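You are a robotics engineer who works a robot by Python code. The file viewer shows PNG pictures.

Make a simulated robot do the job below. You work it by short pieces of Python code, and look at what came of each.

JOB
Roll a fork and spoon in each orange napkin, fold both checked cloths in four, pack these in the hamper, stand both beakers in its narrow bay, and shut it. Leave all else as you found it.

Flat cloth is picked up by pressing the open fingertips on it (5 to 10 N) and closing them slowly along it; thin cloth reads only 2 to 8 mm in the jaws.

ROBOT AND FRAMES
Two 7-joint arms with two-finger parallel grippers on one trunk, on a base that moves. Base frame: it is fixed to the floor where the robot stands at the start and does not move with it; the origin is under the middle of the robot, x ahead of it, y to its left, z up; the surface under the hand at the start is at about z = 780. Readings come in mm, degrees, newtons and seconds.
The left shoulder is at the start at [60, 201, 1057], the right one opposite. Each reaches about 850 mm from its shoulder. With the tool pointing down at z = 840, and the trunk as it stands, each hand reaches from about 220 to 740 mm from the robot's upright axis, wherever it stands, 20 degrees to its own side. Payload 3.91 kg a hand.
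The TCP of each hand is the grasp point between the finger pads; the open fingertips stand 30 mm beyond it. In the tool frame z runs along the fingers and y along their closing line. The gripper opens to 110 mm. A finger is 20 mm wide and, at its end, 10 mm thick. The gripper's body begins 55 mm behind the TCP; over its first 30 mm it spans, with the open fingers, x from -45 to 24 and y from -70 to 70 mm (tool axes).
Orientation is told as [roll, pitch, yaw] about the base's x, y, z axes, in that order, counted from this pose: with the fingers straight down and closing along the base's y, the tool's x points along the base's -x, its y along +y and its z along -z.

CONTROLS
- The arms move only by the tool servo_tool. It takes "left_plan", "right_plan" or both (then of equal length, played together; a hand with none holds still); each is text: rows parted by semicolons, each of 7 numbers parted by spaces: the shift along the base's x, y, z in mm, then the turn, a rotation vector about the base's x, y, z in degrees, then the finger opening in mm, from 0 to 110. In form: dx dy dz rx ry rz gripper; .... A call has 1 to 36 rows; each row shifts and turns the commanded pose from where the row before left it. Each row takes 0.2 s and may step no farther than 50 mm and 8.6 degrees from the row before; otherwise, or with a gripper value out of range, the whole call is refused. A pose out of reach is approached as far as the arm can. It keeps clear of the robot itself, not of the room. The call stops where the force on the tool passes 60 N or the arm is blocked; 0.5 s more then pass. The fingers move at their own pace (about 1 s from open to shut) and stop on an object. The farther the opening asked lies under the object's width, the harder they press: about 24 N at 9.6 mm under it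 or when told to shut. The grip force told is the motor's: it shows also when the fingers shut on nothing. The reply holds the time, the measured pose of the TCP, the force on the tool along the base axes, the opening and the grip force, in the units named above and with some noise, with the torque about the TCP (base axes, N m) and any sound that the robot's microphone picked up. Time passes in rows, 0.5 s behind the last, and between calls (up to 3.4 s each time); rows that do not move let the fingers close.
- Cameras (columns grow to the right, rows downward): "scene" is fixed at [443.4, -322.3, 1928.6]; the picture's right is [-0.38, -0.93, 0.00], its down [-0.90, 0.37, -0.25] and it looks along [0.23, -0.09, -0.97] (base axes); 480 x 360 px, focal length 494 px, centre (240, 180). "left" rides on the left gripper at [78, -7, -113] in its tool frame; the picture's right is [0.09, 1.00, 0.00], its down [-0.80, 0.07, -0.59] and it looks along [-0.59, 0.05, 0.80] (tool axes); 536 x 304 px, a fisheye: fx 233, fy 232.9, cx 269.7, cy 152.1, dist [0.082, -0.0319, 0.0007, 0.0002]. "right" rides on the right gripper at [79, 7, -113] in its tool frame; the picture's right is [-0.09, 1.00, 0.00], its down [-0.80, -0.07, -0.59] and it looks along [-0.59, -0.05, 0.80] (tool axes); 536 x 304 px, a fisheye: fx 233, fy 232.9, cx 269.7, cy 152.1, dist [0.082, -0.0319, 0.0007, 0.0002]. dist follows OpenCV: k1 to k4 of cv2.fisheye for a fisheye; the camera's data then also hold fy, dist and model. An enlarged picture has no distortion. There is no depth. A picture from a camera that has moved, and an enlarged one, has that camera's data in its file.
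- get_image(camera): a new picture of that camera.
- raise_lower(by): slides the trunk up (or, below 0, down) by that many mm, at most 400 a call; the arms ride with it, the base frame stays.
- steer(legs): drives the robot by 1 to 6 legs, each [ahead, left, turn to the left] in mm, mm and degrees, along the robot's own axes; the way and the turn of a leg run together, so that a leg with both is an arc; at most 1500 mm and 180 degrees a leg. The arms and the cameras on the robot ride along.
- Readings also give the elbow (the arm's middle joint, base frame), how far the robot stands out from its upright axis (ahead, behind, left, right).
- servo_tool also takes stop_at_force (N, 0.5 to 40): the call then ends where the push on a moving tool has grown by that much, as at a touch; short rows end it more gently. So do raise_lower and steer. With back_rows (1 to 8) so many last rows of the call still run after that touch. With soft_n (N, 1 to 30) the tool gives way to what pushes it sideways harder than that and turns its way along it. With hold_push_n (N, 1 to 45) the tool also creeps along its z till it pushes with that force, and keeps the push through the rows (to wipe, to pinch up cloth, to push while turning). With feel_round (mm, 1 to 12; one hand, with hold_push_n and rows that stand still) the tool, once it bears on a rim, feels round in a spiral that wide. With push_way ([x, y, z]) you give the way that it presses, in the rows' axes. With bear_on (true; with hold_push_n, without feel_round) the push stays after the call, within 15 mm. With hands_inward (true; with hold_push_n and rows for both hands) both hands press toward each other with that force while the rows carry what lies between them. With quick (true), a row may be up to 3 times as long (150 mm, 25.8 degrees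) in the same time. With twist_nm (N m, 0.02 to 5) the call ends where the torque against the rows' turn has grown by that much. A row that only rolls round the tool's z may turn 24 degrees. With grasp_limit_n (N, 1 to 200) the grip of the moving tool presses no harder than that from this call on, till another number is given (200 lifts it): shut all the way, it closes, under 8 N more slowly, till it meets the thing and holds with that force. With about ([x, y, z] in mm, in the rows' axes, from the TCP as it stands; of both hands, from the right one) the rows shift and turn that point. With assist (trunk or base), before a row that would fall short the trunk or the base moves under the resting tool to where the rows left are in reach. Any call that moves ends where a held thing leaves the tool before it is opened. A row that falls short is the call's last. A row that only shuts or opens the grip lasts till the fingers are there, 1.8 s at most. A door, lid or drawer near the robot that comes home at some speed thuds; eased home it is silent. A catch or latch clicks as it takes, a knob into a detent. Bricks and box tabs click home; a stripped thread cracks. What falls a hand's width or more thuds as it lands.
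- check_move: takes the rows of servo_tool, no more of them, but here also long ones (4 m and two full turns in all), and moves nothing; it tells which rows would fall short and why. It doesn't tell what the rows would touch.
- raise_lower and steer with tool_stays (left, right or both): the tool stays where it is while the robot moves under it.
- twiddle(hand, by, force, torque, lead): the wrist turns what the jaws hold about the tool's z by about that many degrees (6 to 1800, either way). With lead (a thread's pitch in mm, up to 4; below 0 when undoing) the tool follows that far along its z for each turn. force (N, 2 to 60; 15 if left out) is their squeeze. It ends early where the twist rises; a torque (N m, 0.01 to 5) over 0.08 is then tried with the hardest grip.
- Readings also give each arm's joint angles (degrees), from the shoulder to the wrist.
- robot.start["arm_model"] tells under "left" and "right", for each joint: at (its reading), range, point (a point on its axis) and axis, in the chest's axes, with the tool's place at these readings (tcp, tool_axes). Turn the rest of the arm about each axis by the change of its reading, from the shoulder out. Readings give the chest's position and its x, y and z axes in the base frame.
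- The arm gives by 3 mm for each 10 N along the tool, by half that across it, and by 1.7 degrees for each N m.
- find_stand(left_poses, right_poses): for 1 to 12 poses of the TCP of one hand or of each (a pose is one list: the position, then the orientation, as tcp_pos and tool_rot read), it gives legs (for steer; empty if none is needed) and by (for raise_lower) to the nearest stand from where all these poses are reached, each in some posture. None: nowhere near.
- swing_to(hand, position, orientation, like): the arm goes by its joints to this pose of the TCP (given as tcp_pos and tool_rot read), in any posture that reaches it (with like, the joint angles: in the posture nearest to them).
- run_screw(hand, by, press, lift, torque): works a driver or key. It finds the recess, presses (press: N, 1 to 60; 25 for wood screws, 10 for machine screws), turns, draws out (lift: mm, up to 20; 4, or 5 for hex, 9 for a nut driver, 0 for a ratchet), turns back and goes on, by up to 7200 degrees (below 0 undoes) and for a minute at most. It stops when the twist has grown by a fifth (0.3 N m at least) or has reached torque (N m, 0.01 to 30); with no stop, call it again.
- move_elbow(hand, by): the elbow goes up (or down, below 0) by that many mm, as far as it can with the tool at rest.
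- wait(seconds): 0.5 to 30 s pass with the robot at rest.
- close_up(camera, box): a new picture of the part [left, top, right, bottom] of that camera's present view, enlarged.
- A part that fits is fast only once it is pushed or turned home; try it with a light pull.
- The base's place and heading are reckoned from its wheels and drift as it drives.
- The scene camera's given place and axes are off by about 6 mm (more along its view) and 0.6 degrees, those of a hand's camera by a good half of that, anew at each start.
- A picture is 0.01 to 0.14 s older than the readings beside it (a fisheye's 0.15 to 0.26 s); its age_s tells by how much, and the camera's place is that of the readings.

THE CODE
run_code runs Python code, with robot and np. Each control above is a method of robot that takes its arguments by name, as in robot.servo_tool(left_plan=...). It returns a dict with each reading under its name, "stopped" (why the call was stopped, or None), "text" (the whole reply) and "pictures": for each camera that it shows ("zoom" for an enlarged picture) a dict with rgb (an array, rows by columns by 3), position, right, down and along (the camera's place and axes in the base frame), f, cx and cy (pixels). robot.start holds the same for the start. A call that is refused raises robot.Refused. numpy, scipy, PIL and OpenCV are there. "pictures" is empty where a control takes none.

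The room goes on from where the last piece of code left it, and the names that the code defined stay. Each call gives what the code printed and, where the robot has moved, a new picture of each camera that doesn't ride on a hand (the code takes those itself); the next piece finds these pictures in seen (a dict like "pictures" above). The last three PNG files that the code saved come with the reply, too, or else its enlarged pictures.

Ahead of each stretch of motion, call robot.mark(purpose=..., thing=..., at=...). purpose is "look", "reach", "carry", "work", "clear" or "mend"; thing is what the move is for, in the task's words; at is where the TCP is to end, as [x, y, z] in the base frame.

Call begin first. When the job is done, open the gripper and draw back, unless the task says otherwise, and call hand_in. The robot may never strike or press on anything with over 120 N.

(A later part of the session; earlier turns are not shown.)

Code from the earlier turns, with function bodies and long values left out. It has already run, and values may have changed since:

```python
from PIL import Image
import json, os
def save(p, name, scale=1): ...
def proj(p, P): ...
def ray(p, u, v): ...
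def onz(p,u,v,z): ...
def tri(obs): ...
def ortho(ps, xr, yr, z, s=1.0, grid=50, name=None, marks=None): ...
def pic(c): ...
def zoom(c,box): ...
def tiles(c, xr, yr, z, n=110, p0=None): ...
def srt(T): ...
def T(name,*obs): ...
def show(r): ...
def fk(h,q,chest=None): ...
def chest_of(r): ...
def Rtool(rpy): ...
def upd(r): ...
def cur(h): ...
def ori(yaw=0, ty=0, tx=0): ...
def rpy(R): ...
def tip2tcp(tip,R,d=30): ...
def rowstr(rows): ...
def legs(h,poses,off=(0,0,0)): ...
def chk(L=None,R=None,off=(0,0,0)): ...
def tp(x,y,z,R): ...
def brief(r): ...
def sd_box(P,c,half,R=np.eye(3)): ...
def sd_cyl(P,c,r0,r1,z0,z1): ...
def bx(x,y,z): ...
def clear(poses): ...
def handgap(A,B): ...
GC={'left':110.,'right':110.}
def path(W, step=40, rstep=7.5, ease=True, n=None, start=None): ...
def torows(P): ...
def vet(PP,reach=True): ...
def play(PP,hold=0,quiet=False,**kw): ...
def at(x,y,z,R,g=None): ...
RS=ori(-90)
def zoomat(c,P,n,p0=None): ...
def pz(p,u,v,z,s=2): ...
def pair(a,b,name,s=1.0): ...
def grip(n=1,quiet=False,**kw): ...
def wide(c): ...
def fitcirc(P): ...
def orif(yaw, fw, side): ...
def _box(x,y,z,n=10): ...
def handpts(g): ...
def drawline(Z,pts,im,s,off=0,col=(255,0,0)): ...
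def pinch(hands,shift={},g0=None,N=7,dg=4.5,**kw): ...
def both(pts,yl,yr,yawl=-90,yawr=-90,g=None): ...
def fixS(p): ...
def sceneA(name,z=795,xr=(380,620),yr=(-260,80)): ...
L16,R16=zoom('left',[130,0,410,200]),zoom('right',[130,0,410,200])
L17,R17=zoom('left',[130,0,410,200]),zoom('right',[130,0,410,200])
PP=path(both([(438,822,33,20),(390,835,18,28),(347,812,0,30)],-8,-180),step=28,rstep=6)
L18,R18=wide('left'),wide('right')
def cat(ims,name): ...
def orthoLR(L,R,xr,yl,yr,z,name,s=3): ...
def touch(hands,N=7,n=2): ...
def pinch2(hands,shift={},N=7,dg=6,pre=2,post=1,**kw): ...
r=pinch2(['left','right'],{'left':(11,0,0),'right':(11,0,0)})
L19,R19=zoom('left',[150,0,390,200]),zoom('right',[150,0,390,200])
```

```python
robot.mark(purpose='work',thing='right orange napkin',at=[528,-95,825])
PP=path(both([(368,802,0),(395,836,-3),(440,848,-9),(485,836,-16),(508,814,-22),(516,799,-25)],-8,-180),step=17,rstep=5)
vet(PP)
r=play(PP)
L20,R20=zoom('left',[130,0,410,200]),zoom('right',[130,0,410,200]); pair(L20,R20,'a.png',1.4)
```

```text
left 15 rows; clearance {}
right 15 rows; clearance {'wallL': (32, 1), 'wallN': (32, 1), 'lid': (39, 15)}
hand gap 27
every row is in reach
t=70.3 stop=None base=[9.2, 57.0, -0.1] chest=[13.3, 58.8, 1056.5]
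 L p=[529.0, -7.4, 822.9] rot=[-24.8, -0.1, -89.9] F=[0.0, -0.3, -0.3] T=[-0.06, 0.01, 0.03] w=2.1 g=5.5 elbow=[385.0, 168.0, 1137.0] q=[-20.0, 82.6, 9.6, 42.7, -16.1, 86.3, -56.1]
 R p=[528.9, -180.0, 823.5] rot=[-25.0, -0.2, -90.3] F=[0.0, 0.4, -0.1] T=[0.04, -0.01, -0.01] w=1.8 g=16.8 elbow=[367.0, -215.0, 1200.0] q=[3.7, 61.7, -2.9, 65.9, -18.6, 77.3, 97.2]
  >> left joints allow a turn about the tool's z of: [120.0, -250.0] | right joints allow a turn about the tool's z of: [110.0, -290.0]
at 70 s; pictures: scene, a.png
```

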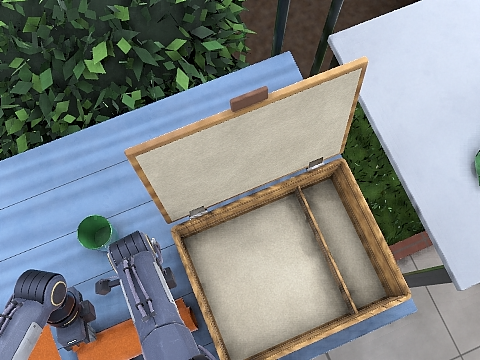

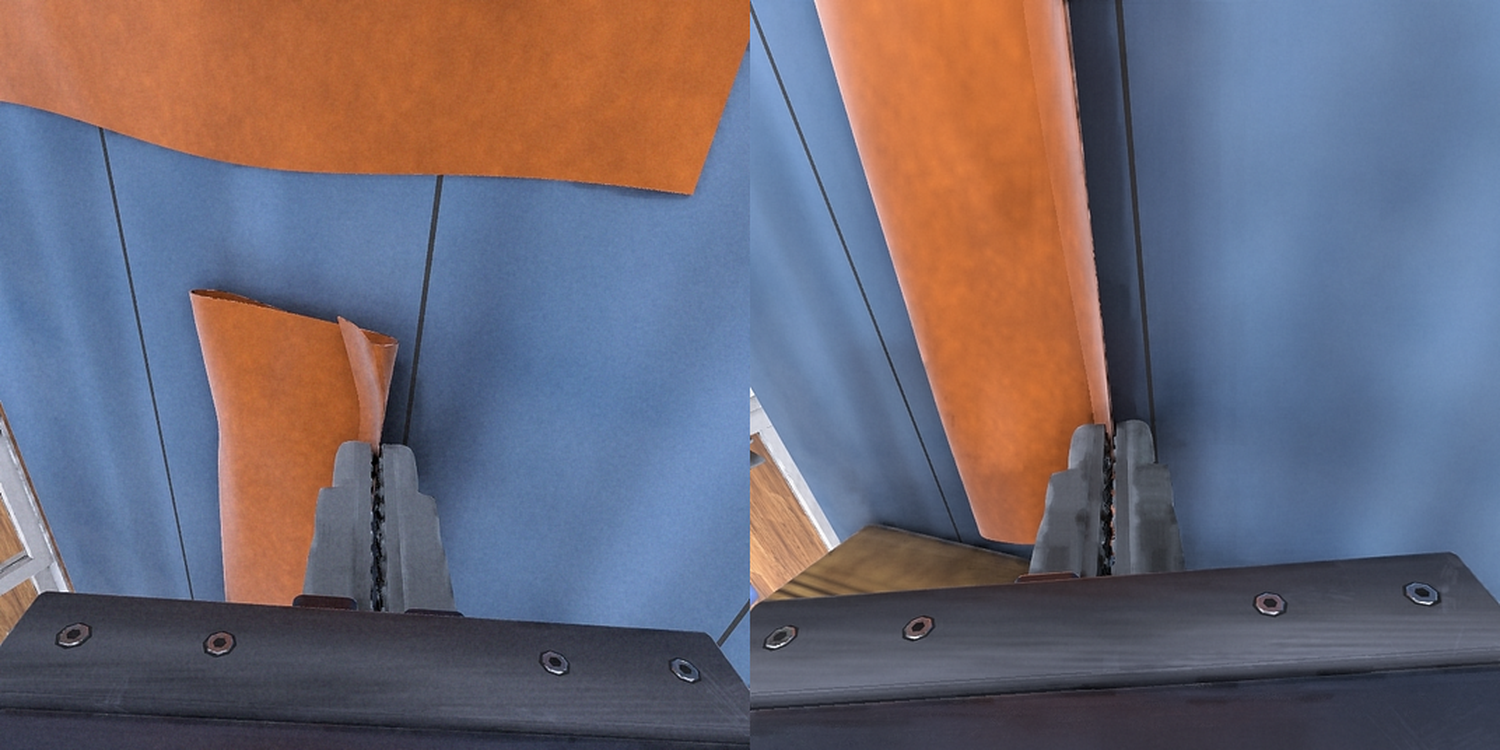

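```python
orthoLR([L20],[R20],(400,560),(-100,60),(-240,-80),790,'a.png',4)
sceneA('b.png')
```

```text
at 70 s; pictures: a.png, b.png
```

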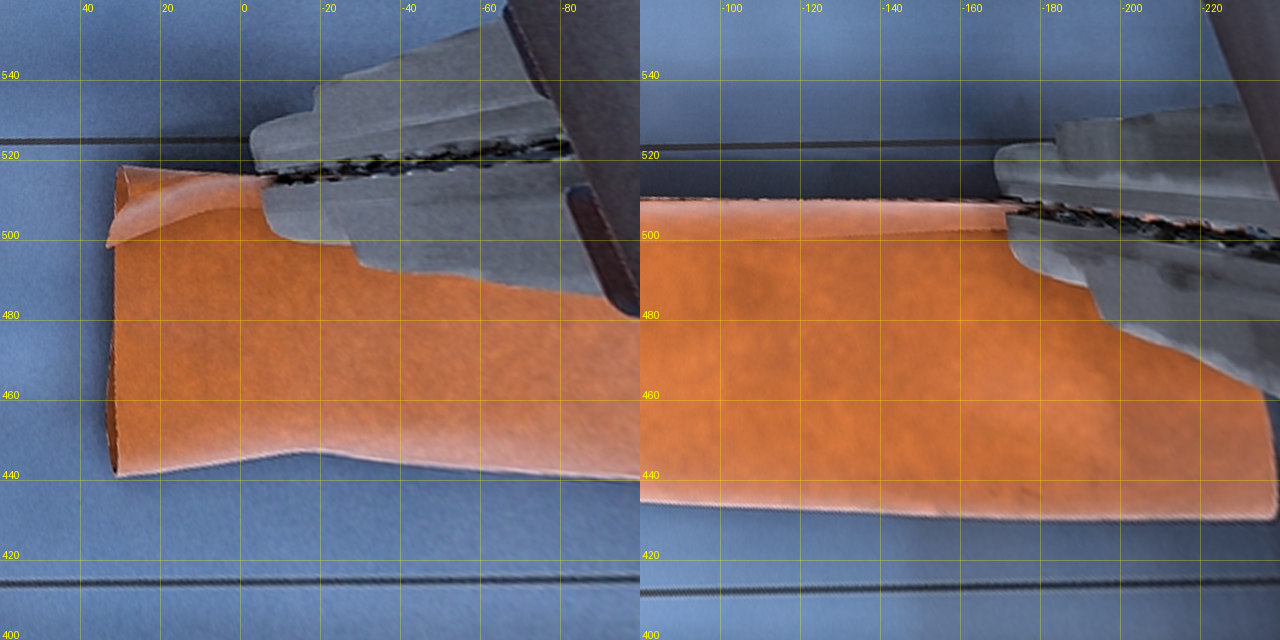

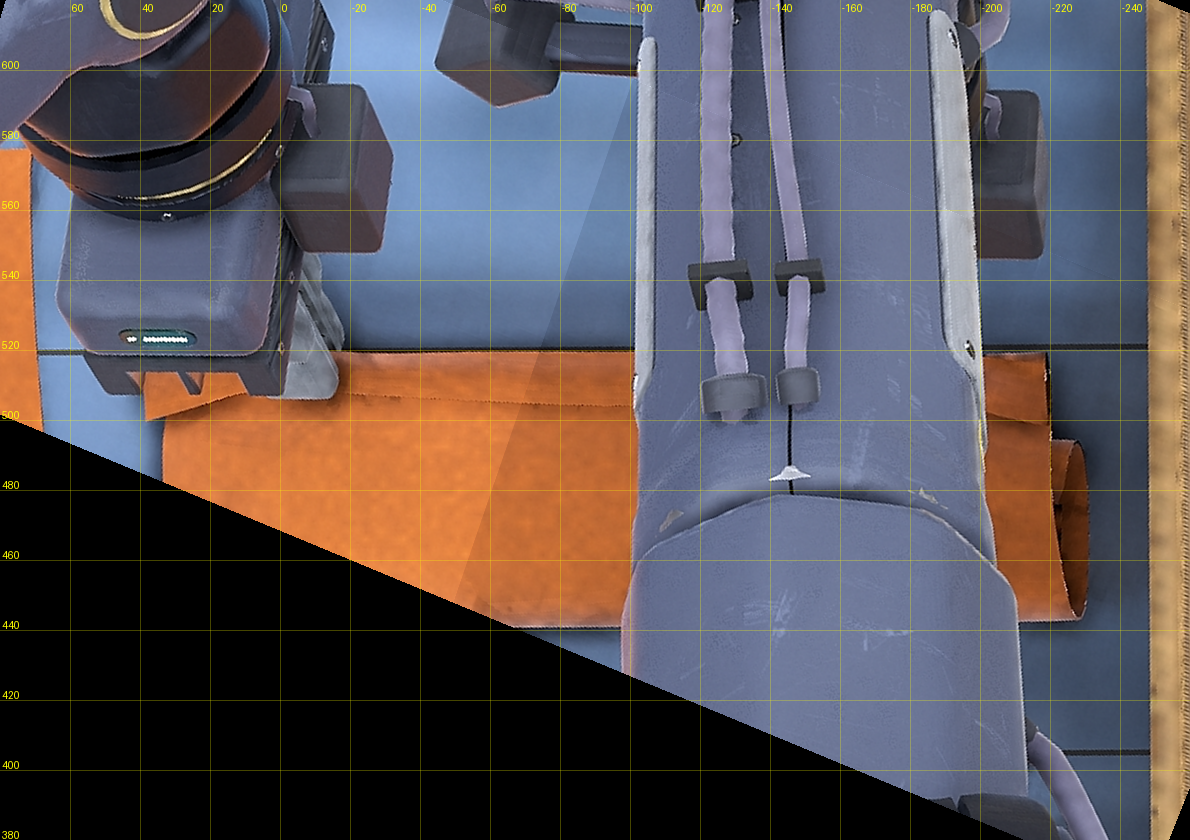

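```python
robot.mark(purpose='clear',thing='right orange napkin',at=[535,-95,850])
r=upd(robot.servo_tool(left_plan='0 0 1 0 0 0 14; 0 0 1 0 0 0 18',right_plan='0 0 1 0 0 0 14; 0 0 1 0 0 0 18')); GC.update(left=18,right=18)
robot.mark(purpose='reach',thing='right orange napkin',at=[472,-97,817])
PP=path({'left':[at(528,-6,826,ori(-90,-22),20),at(540,90,850,ori(-90,-10),26),at(552,200,850,RS,29)],
         'right':[at(528,-180,826,ori(-90,-22),22),at(505,-140,850,ori(-90,-10),55),at(474,-97,835,RS,78)]},step=35,rstep=6)
vet(PP); r=play(PP)
L21,R21=wide('left'),wide('right'); pair(L21,R21,'a.png',1.4)
orthoLR([L21],[R21],(400,620),(60,300),(-200,60),785,'b.png',3)
sceneA('c.png')
```

```text
left 9 rows; clearance {}
right 9 rows; clearance {'wallL': (32, 1), 'lid': (39, 0)}
hand gap 28
every row is in reach
t=74.7 stop=None base=[9.2, 57.0, -0.1] chest=[12.8, 59.6, 1057.4]
 L p=[551.7, 200.8, 880.0] rot=[-0.3, -0.4, -89.9] F=[-0.2, 0.2, -0.3] T=[-0.04, -0.04, 0.02] w=29.1 g=0.1 elbow=[326.0, 312.1, 1273.0] q=[-5.6, 49.3, 3.2, 83.8, -27.7, 53.2, -64.0]
 R p=[474.0, -97.7, 865.3] rot=[-0.1, 0.1, -89.9] F=[0.2, 0.0, -0.3] T=[-0.01, 0.03, 0.0] w=79.2 g=0.0 elbow=[291.0, -192.0, 1308.0] q=[-10.1, 41.7, -4.7, 103.1, -26.3, 40.6, 117.2]
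  >> left joints allow a turn about the tool's z of: [120.0, -290.0] | right joints allow a turn about the tool's z of: [120.0, -320.0]
at 75 s; pictures: scene, a.png, b.png, c.png
```

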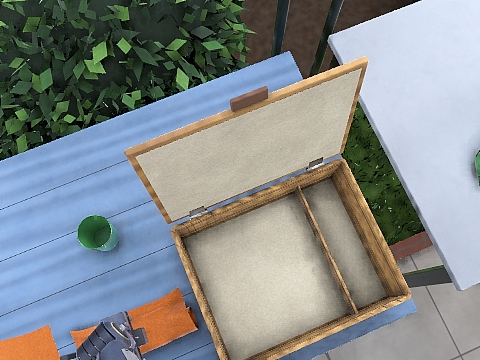

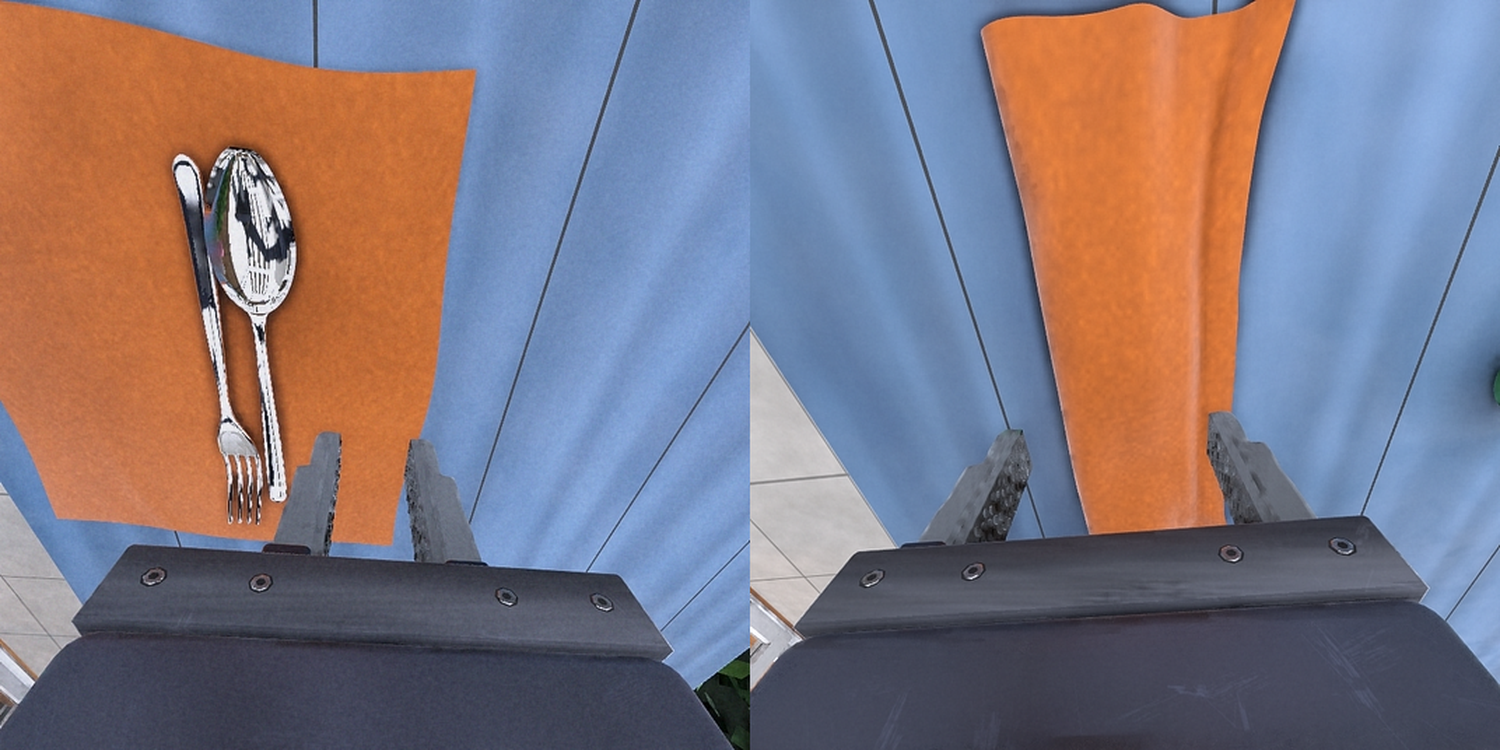

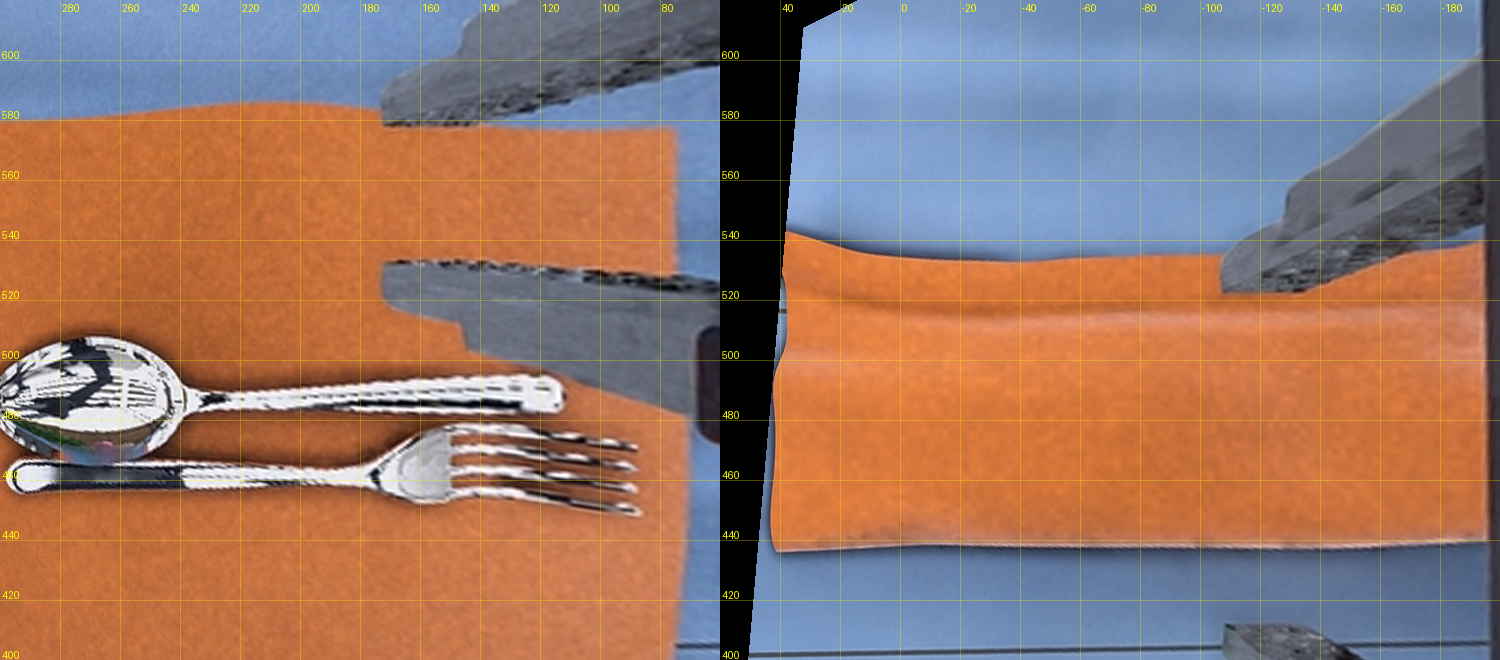

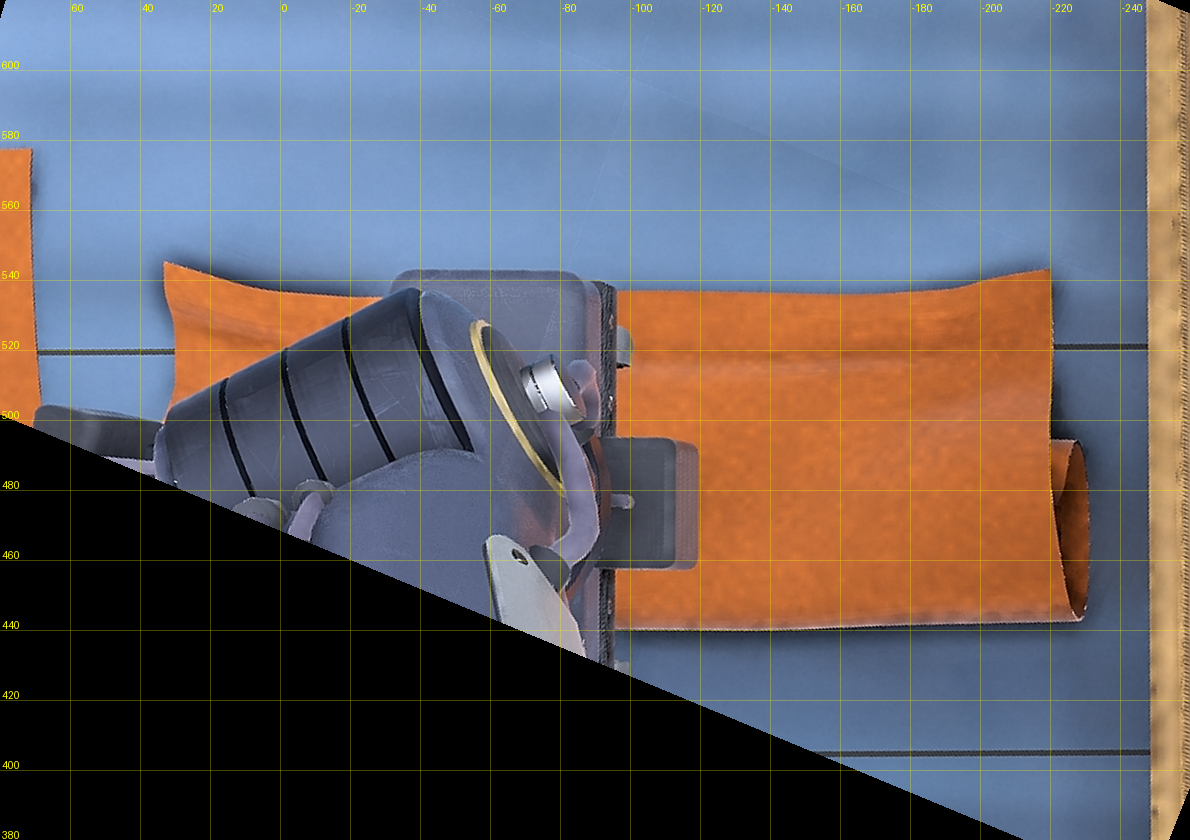

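```python
r=play(path({'right':[at(470,-97,786.5,RS,76)]},step=22),quiet=True)
r=upd(robot.servo_tool(right_plan=rowstr([[0]*6+[g] for g in (64,52,40,28,16,0,0)]))); GC['right']=0; brief(r)
R22=wide('right'); L22=wide('left'); pair(L22,R22,'a.png',1.4)
sceneA('c.png')
```

```text
t=84.5 stop=None base=[9.2, 57.0, -0.1] chest=[12.6, 59.6, 1057.4]
 L p=[551.3, 200.3, 880.3] rot=[-0.3, -0.4, -89.9] F=[-0.6, 0.1, -0.1] T=[-0.03, -0.09, 0.02] w=29.1 g=0.1 elbow=[326.0, 312.0, 1273.0] q=[-5.7, 49.3, 3.2, 83.9, -27.7, 53.2, -63.9]
 R p=[469.6, -96.7, 816.7] rot=[-0.1, -0.2, -89.9] F=[-0.2, -0.3, 2.6] T=[-0.01, 0.02, -0.02] w=9.9 g=23.3 elbow=[318.0, -178.0, 1284.0] q=[-10.2, 48.2, -7.4, 103.8, -27.7, 33.2, 118.9]
  >> right joints allow a turn about the tool's z of: [130.0, -320.0]
at 85 s; pictures: scene, a.png, c.png
```

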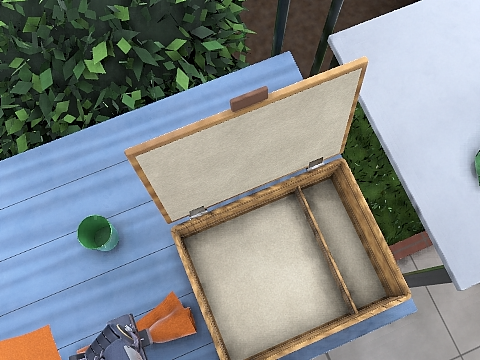

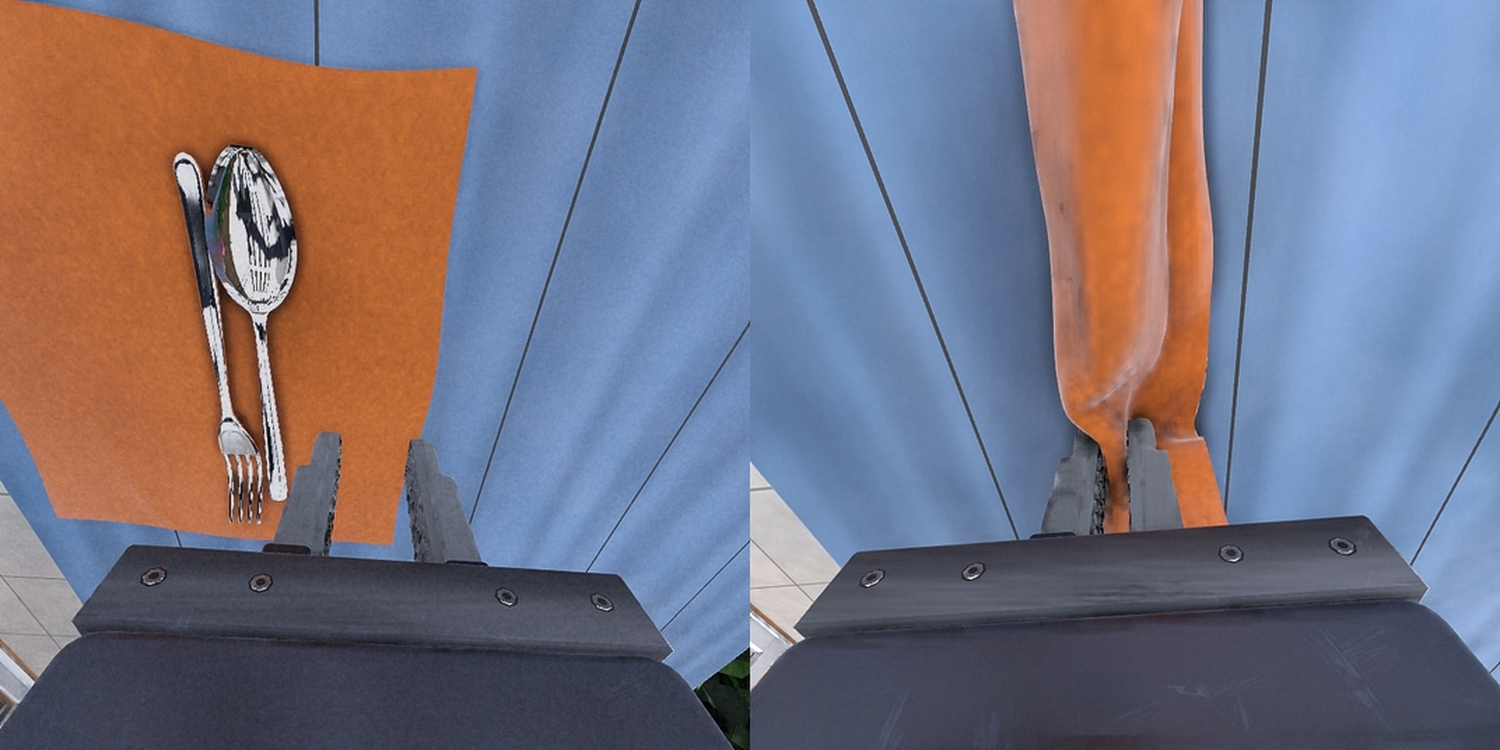

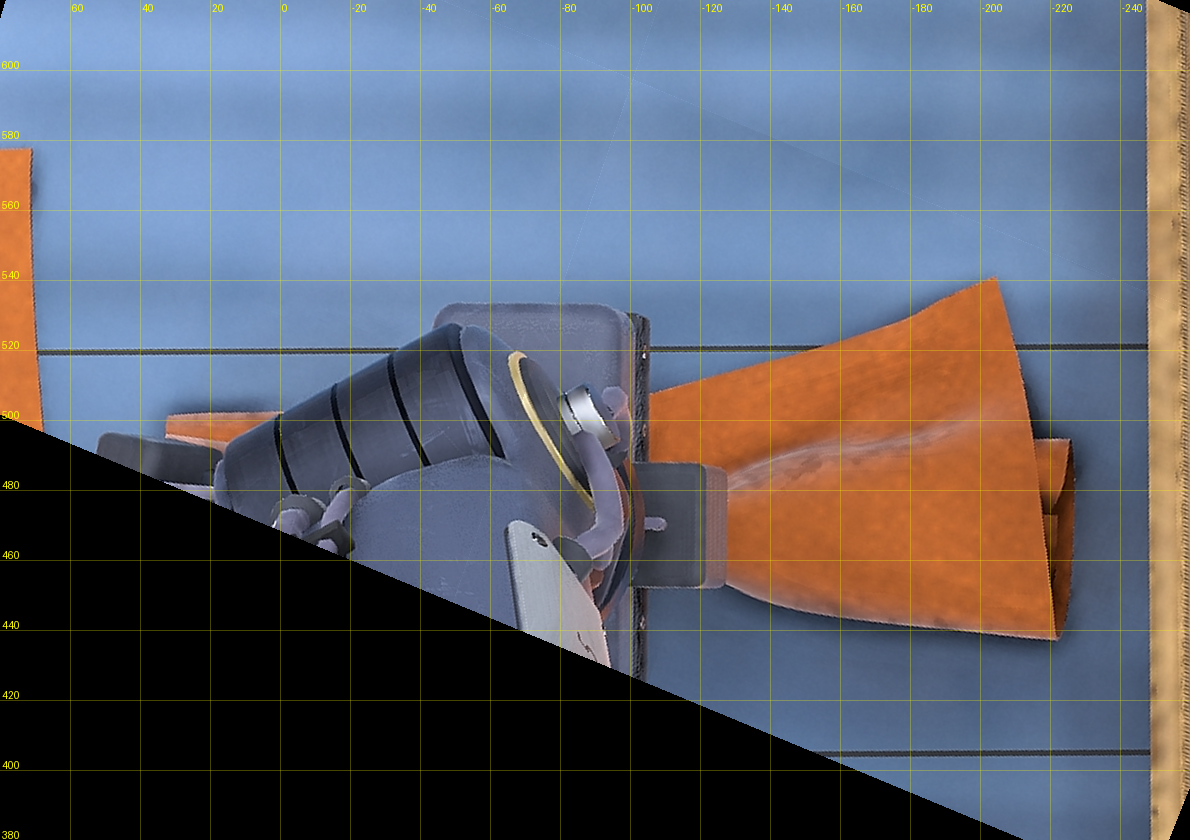

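```python
robot.mark(purpose='work',thing='right orange napkin',at=[500,-97,818])
PP=path({'right':[at(469,-97,808,ori(-90,-10)),at(470,-97,828,ori(-90,-32))]},step=14,rstep=6); vet(PP)
r=play(PP)
R23=wide('right'); L23=zoom('left',[0,0,200,260]); pair(L23,R23,'a.png',1.4)
sceneA('c.png',z=825)
```

```text
right 7 rows; clearance {}
hand gap 154
every row is in reach
t=86.3 stop=None base=[9.2, 57.0, -0.1] chest=[13.2, 59.6, 1056.6]
 L p=[551.3, 200.2, 880.4] rot=[-0.3, -0.4, -89.9] F=[-0.4, 0.2, 0.0] T=[-0.04, -0.07, 0.02] w=29.1 g=0.1 elbow=[325.0, 312.0, 1273.0] q=[-5.7, 49.1, 3.2, 84.0, -27.7, 53.3, -63.9]
 R p=[486.1, -97.1, 853.9] rot=[-31.7, 0.1, -90.1] F=[-0.2, -0.1, -1.1] T=[0.01, -0.02, -0.01] w=9.6 g=23.4 elbow=[361.0, -185.0, 1223.0] q=[-3.4, 59.8, 0.5, 72.7, -15.4, 81.9, 106.3]
  >> right joints allow a turn about the tool's z of: [110.0, -310.0]
at 87 s; pictures: scene, a.png, c.png
```

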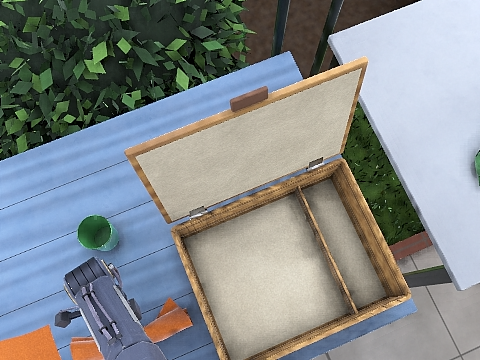

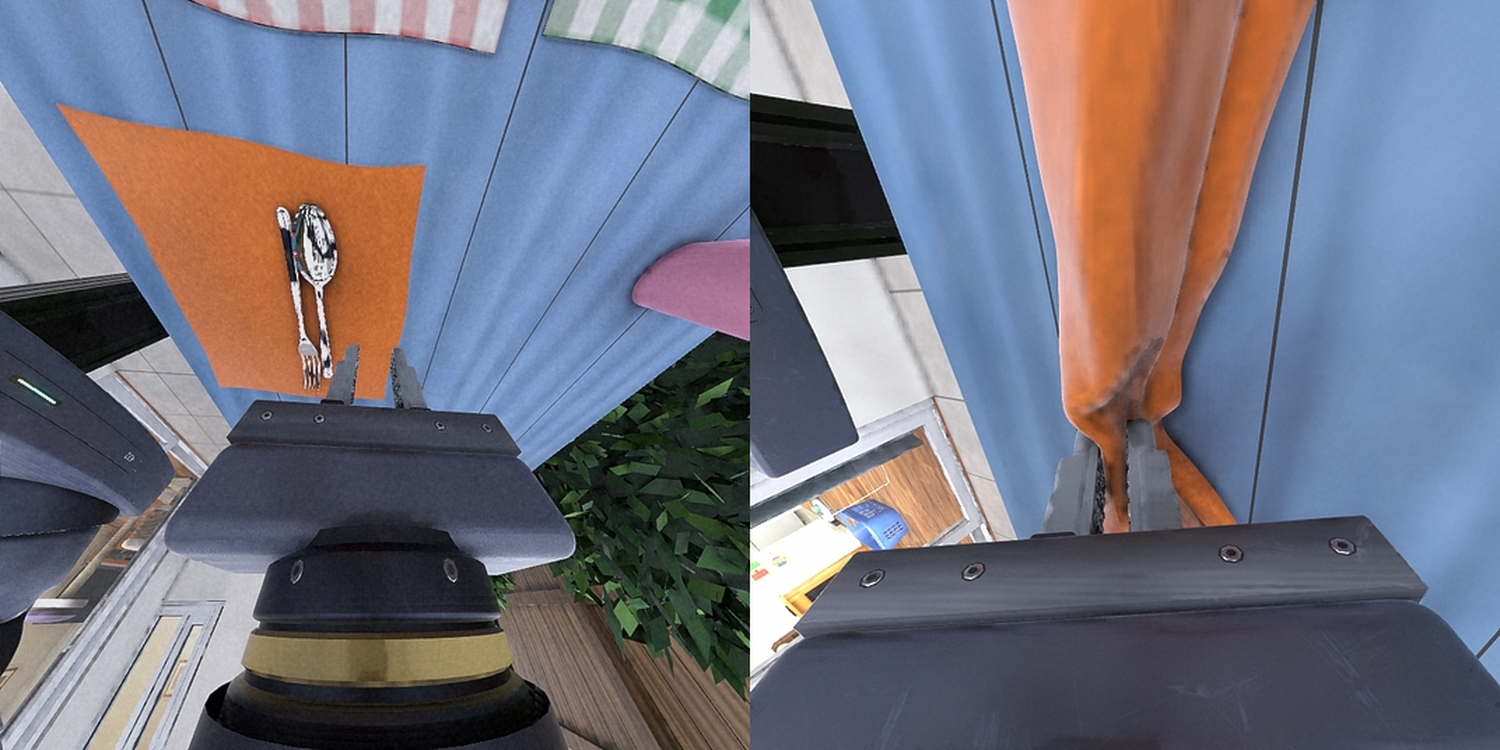

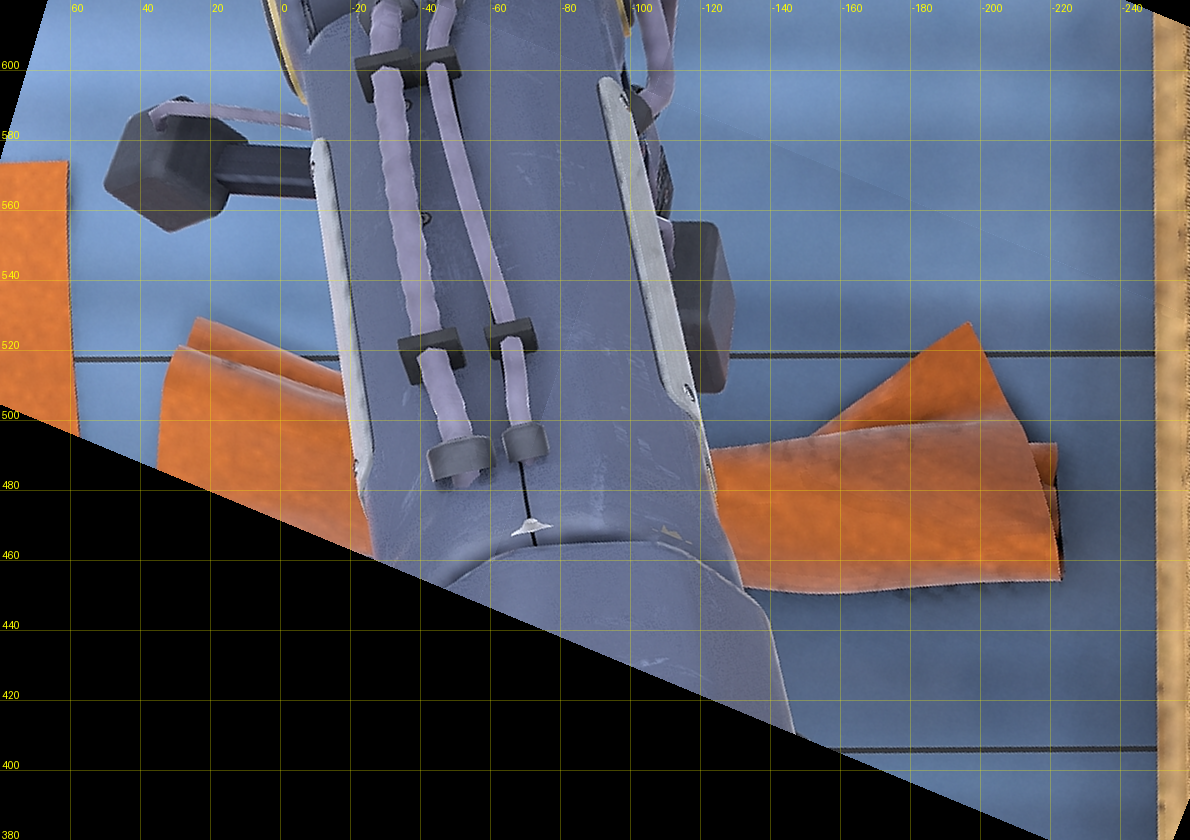

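```python
Z=zoom('right',[0,0,200,260]); R23w=Z; save(Z,'a.png',2)
Z2=zoom('scene',[140,285,210,345]); save(Z2,'b.png',2)
Z3=zoom('scene',[55,320,115,360]); save(Z3,'c.png',2)
```

```text
at 88 s; pictures: a.png, b.png, c.png
```

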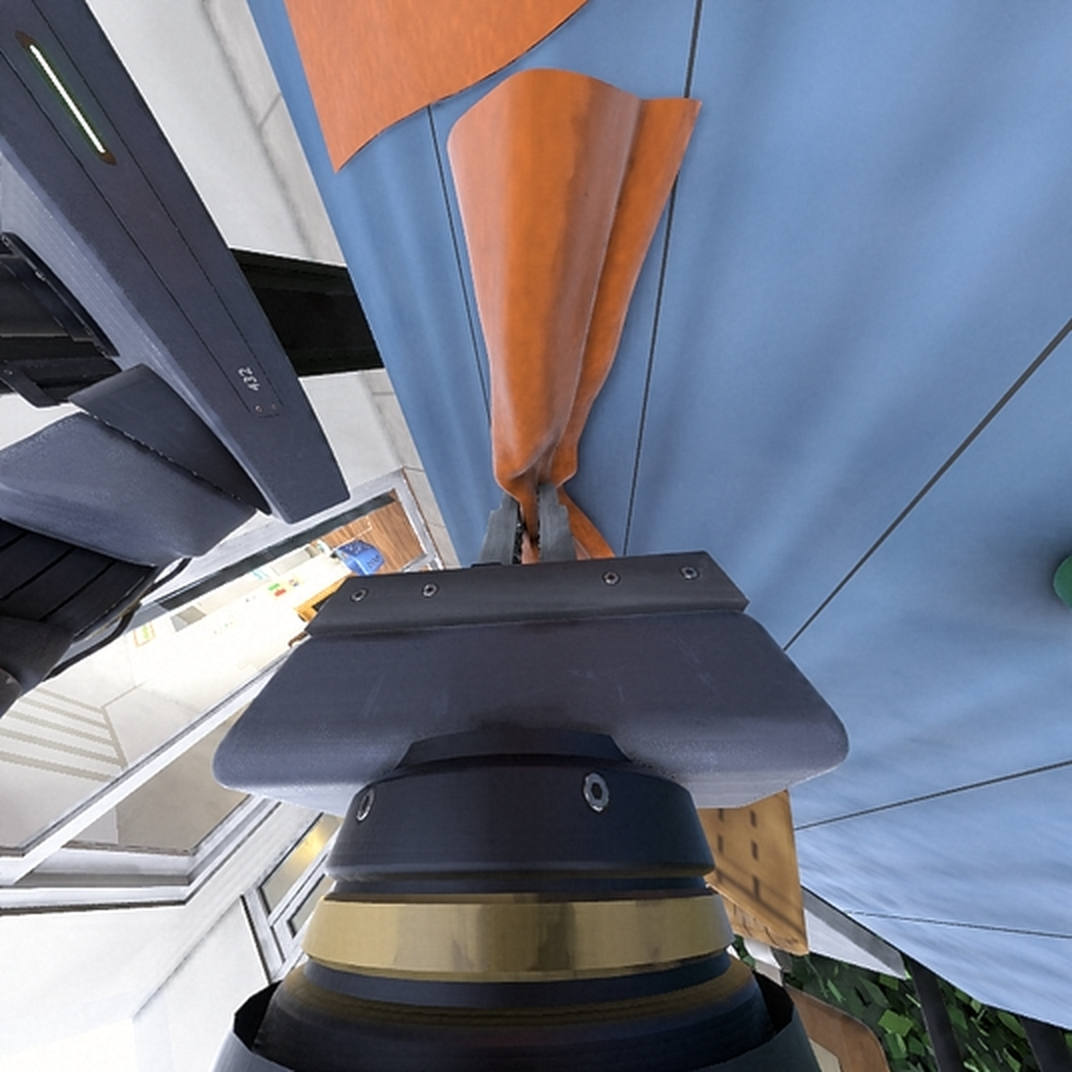

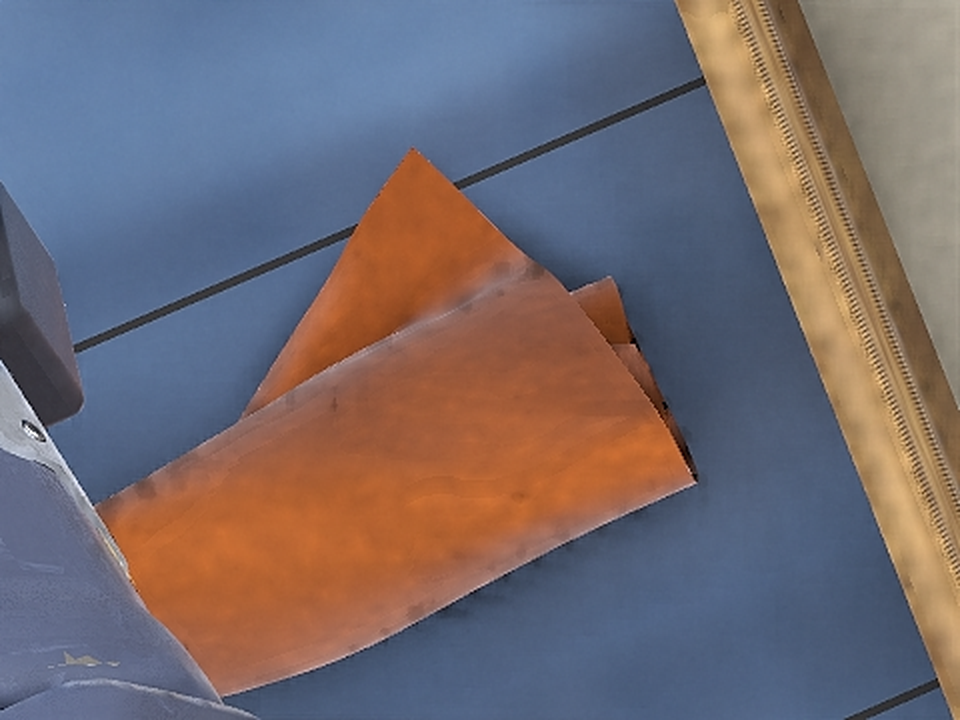

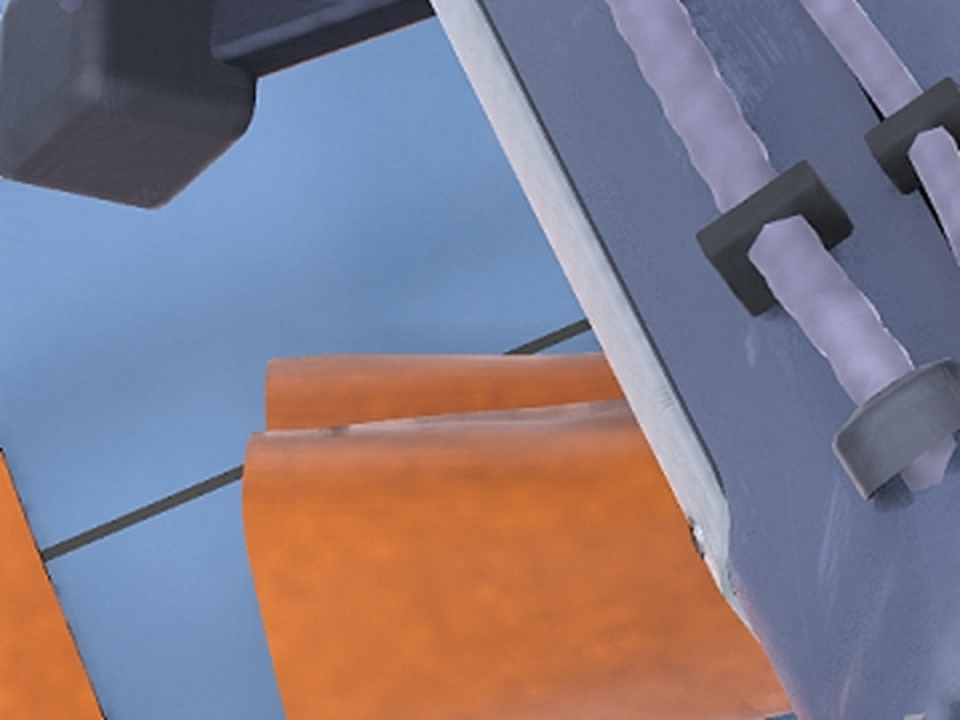

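```python
T('flap left corner',(R23w,700,100),(fixS(Z3),268,360))
T('flap bend left',(R23w,642,100),(fixS(Z3),252,433))
for zz in (790,810,830): print(zz,pz(fixS(Z2),413,148,zz),pz(fixS(Z2),695,483,zz),pz(fixS(Z2),611,278,zz),pz(fixS(Z2),555,278,zz))
for tl in (-55,-65,-75):
    PP=path({'right':[at(420,-97,840,ori(-90,(tl-32)/2)),at(385,-97,836,ori(-90,tl))]},step=20,rstep=7); print(tl); vet(PP)
```

```text
flap left corner [530.1  24.9 829.1] [2.2 2.2]
flap bend left [520.7  23.8 844.3] [1.2 1.2]
790 [ 530.9 -192.8  790. ] [ 454.7 -219.8  790. ] [ 494.8 -218.5  790. ] [ 498.8 -208.9  790. ]
810 [ 529.4 -195.1  810. ] [ 454.5 -221.6  810. ] [ 493.9 -220.4  810. ] [ 497.8 -210.9  810. ]
830 [ 527.8 -197.4  830. ] [ 454.3 -223.4  830. ] [ 493.  -222.2  830. ] [ 496.8 -212.9  830. ]
-55
right 5 rows; clearance {}
hand gap 154
every row is in reach
-65
right 6 rows; clearance {'table': (33, 6), 'green': (22, 6)}
hand gap 154
every row is in reach
-75
right 8 rows; clearance {'table': (15, 8), 'green': (8, 7)}
hand gap 154
right hand would fall short: row 8 (row 8: joint 6 at its end (1 is at the shoulder); short by 4.0 mm and 3.0 degrees; no clear posture reaches the last pose from here; it does with the base 100.0 mm ahead and 0.0 to the left; it does with the tool turned by [4.0, 0.0, -14.0] degrees about the base axes; with assist the robot looks for a place from which the rows are in reach)
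at 88 s; pictures: scene
```

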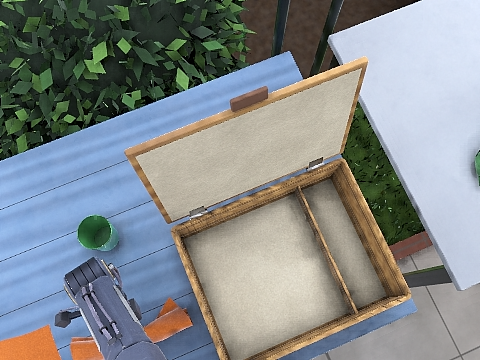

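```python
PP=path({'right':[at(462,-97,806,ori(-90,-32)),at(474,-97,794,ori(-90,-22)),at(492,-97,789,ori(-90,-8)),at(500,-97,787,RS)]},step=12,rstep=6); vet(PP)
r=play(PP)
R24=zoom('right',[0,0,200,260])
robot.mark(purpose='clear',thing='right orange napkin',at=[500,-97,850])
r=grip(1,right=62)
R25=zoom('right',[0,0,200,260]); pair(R24,R25,'a.png',1.4)
sceneA('c.png',z=795)
```

```text
right 9 rows; clearance {}
hand gap 154
every row is in reach
t=90.1 stop=None base=[9.2, 57.0, -0.1] chest=[12.7, 59.7, 1056.6]
 L p=[551.4, 200.3, 880.2] rot=[-0.3, -0.4, -89.9] F=[-0.2, 0.2, 0.1] T=[-0.04, -0.03, 0.02] w=29.1 g=0.0 elbow=[325.0, 312.0, 1273.0] q=[-5.7, 49.2, 3.2, 83.8, -27.7, 53.3, -64.0]
 R p=[500.0, -97.3, 817.8] rot=[0.1, 0.1, -90.1] F=[-1.2, -0.1, 1.7] T=[0.02, -0.02, 0.01] w=9.6 g=23.8 elbow=[327.0, -179.0, 1273.0] q=[-8.7, 50.4, -6.3, 97.1, -25.6, 36.9, 115.7]
  >> right joints allow a turn about the tool's z of: [120.0, -310.0]
t=91.3 stop=None base=[9.2, 57.0, -0.1] chest=[12.9, 59.6, 1056.6]
 L p=[551.3, 200.3, 880.4] rot=[-0.3, -0.4, -89.9] F=[-0.1, 0.6, 0.0] T=[-0.09, -0.03, 0.01] w=29.1 g=0.1 elbow=[325.0, 312.0, 1273.0] q=[-5.7, 49.2, 3.2, 83.9, -27.7, 53.3, -63.9]
 R p=[500.3, -97.4, 816.5] rot=[-0.1, 0.1, -90.1] F=[-0.4, 0.0, -0.1] T=[-0.01, -0.05, 0.01] w=62.4 g=0.0 elbow=[328.0, -179.0, 1272.0] q=[-8.6, 50.6, -6.3, 96.8, -25.5, 37.1, 115.5]
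  >> right joints allow a turn about the tool's z of: [120.0, -310.0]
at 91 s; pictures: scene, a.png, c.png
```

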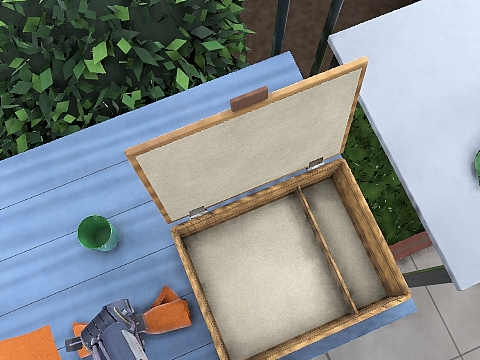

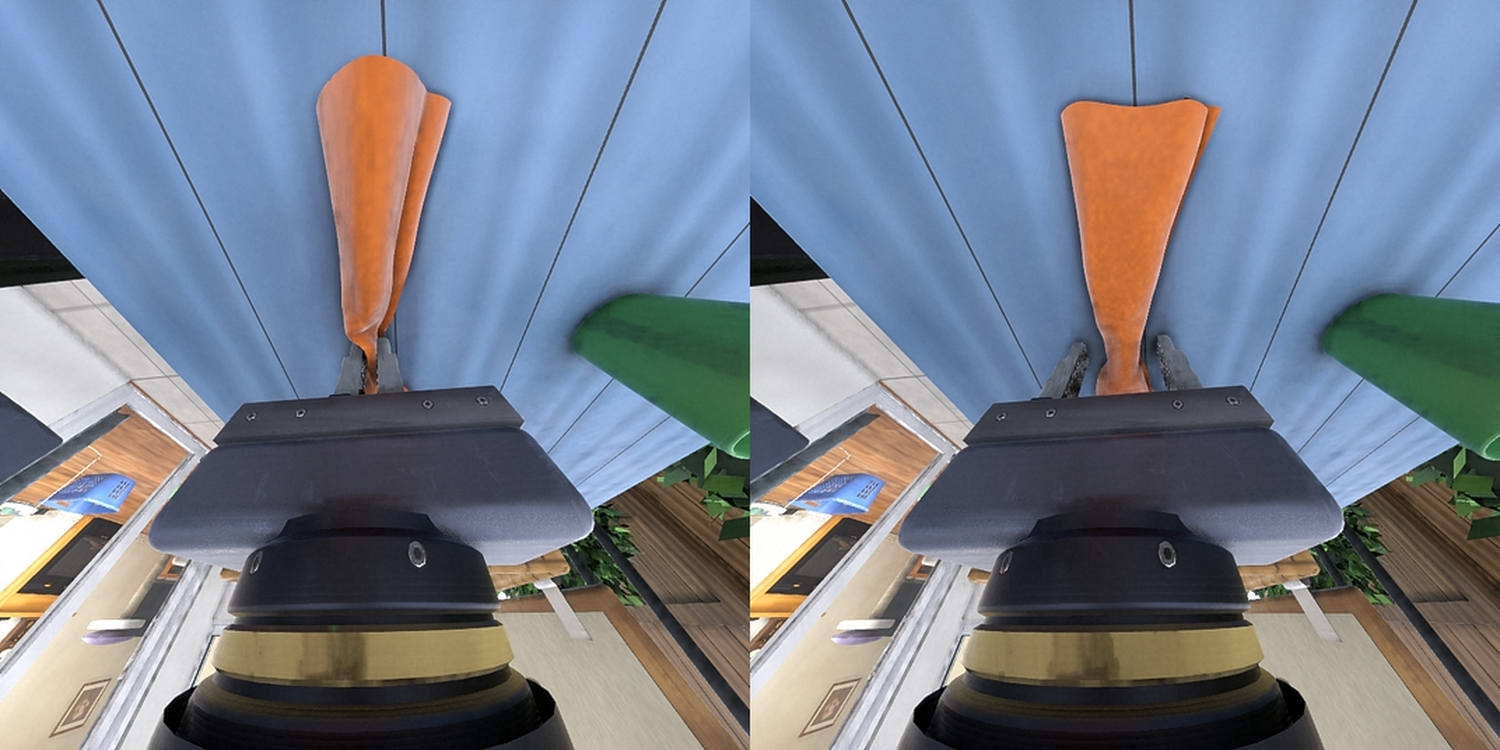

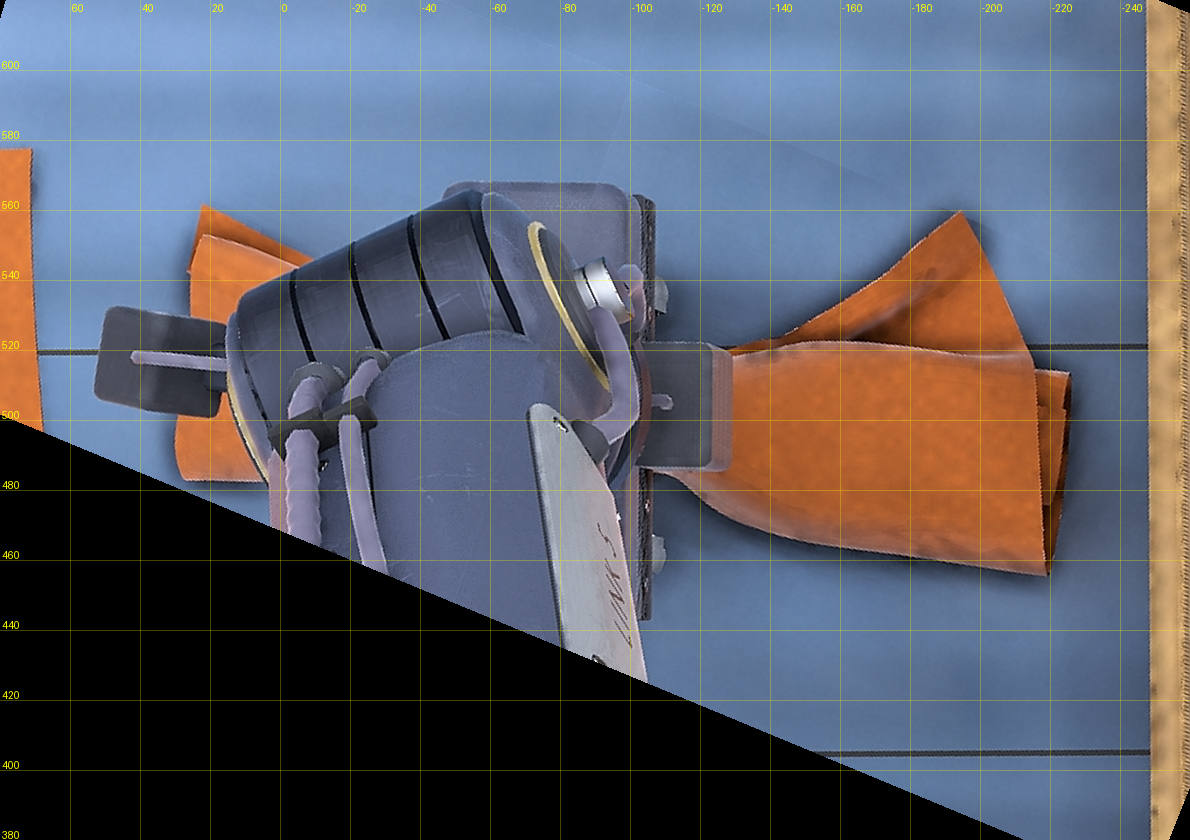

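```python
robot.mark(purpose='reach',thing='right orange napkin',at=[500,-97,817])
RL8=ori(-90,0,-8)
PP=path({'left':[at(548,170,850,RS,45),at(525,50,845,ori(-90,0,-5),80),at(512,-18,828,RL8,92)],
         'right':[at(500,-98,820,RS,66),at(499,-150,834,RS,85),at(497,-176,828,RS,92)]},step=32,rstep=6)
vet(PP); r=play(PP)
L26,R26=wide('left'),wide('right'); pair(L26,R26,'a.png',1.4)
orthoLR([L26],[R26],(420,600),(-120,60),(-240,-60),790,'b.png',4)
```

```text
left 9 rows; clearance {}
right 9 rows; clearance {'wallL': (37, 9)}
hand gap 31
every row is in reach
t=94.1 stop=None base=[9.2, 57.0, -0.1] chest=[12.8, 58.9, 1057.3]
 L p=[512.7, -14.1, 857.9] rot=[0.2, -7.9, -90.2] F=[-0.1, 0.2, -0.1] T=[-0.04, -0.02, 0.01] w=90.3 g=0.0 elbow=[345.0, 205.0, 1247.0] q=[-23.2, 61.9, 7.6, 78.6, -24.1, 47.7, -45.5]
 R p=[497.2, -176.4, 858.3] rot=[-0.1, -0.3, -89.9] F=[-0.2, 0.1, -0.2] T=[-0.01, -0.01, 0.01] w=91.2 g=0.1 elbow=[293.0, -229.0, 1296.0] q=[-0.1, 41.3, -5.3, 98.1, -25.5, 42.2, 105.3]
  >> left joints allow a turn about the tool's z of: [150.0, -270.0] | right joints allow a turn about the tool's z of: [130.0, -300.0]
at 94 s; pictures: scene, a.png, b.png
```

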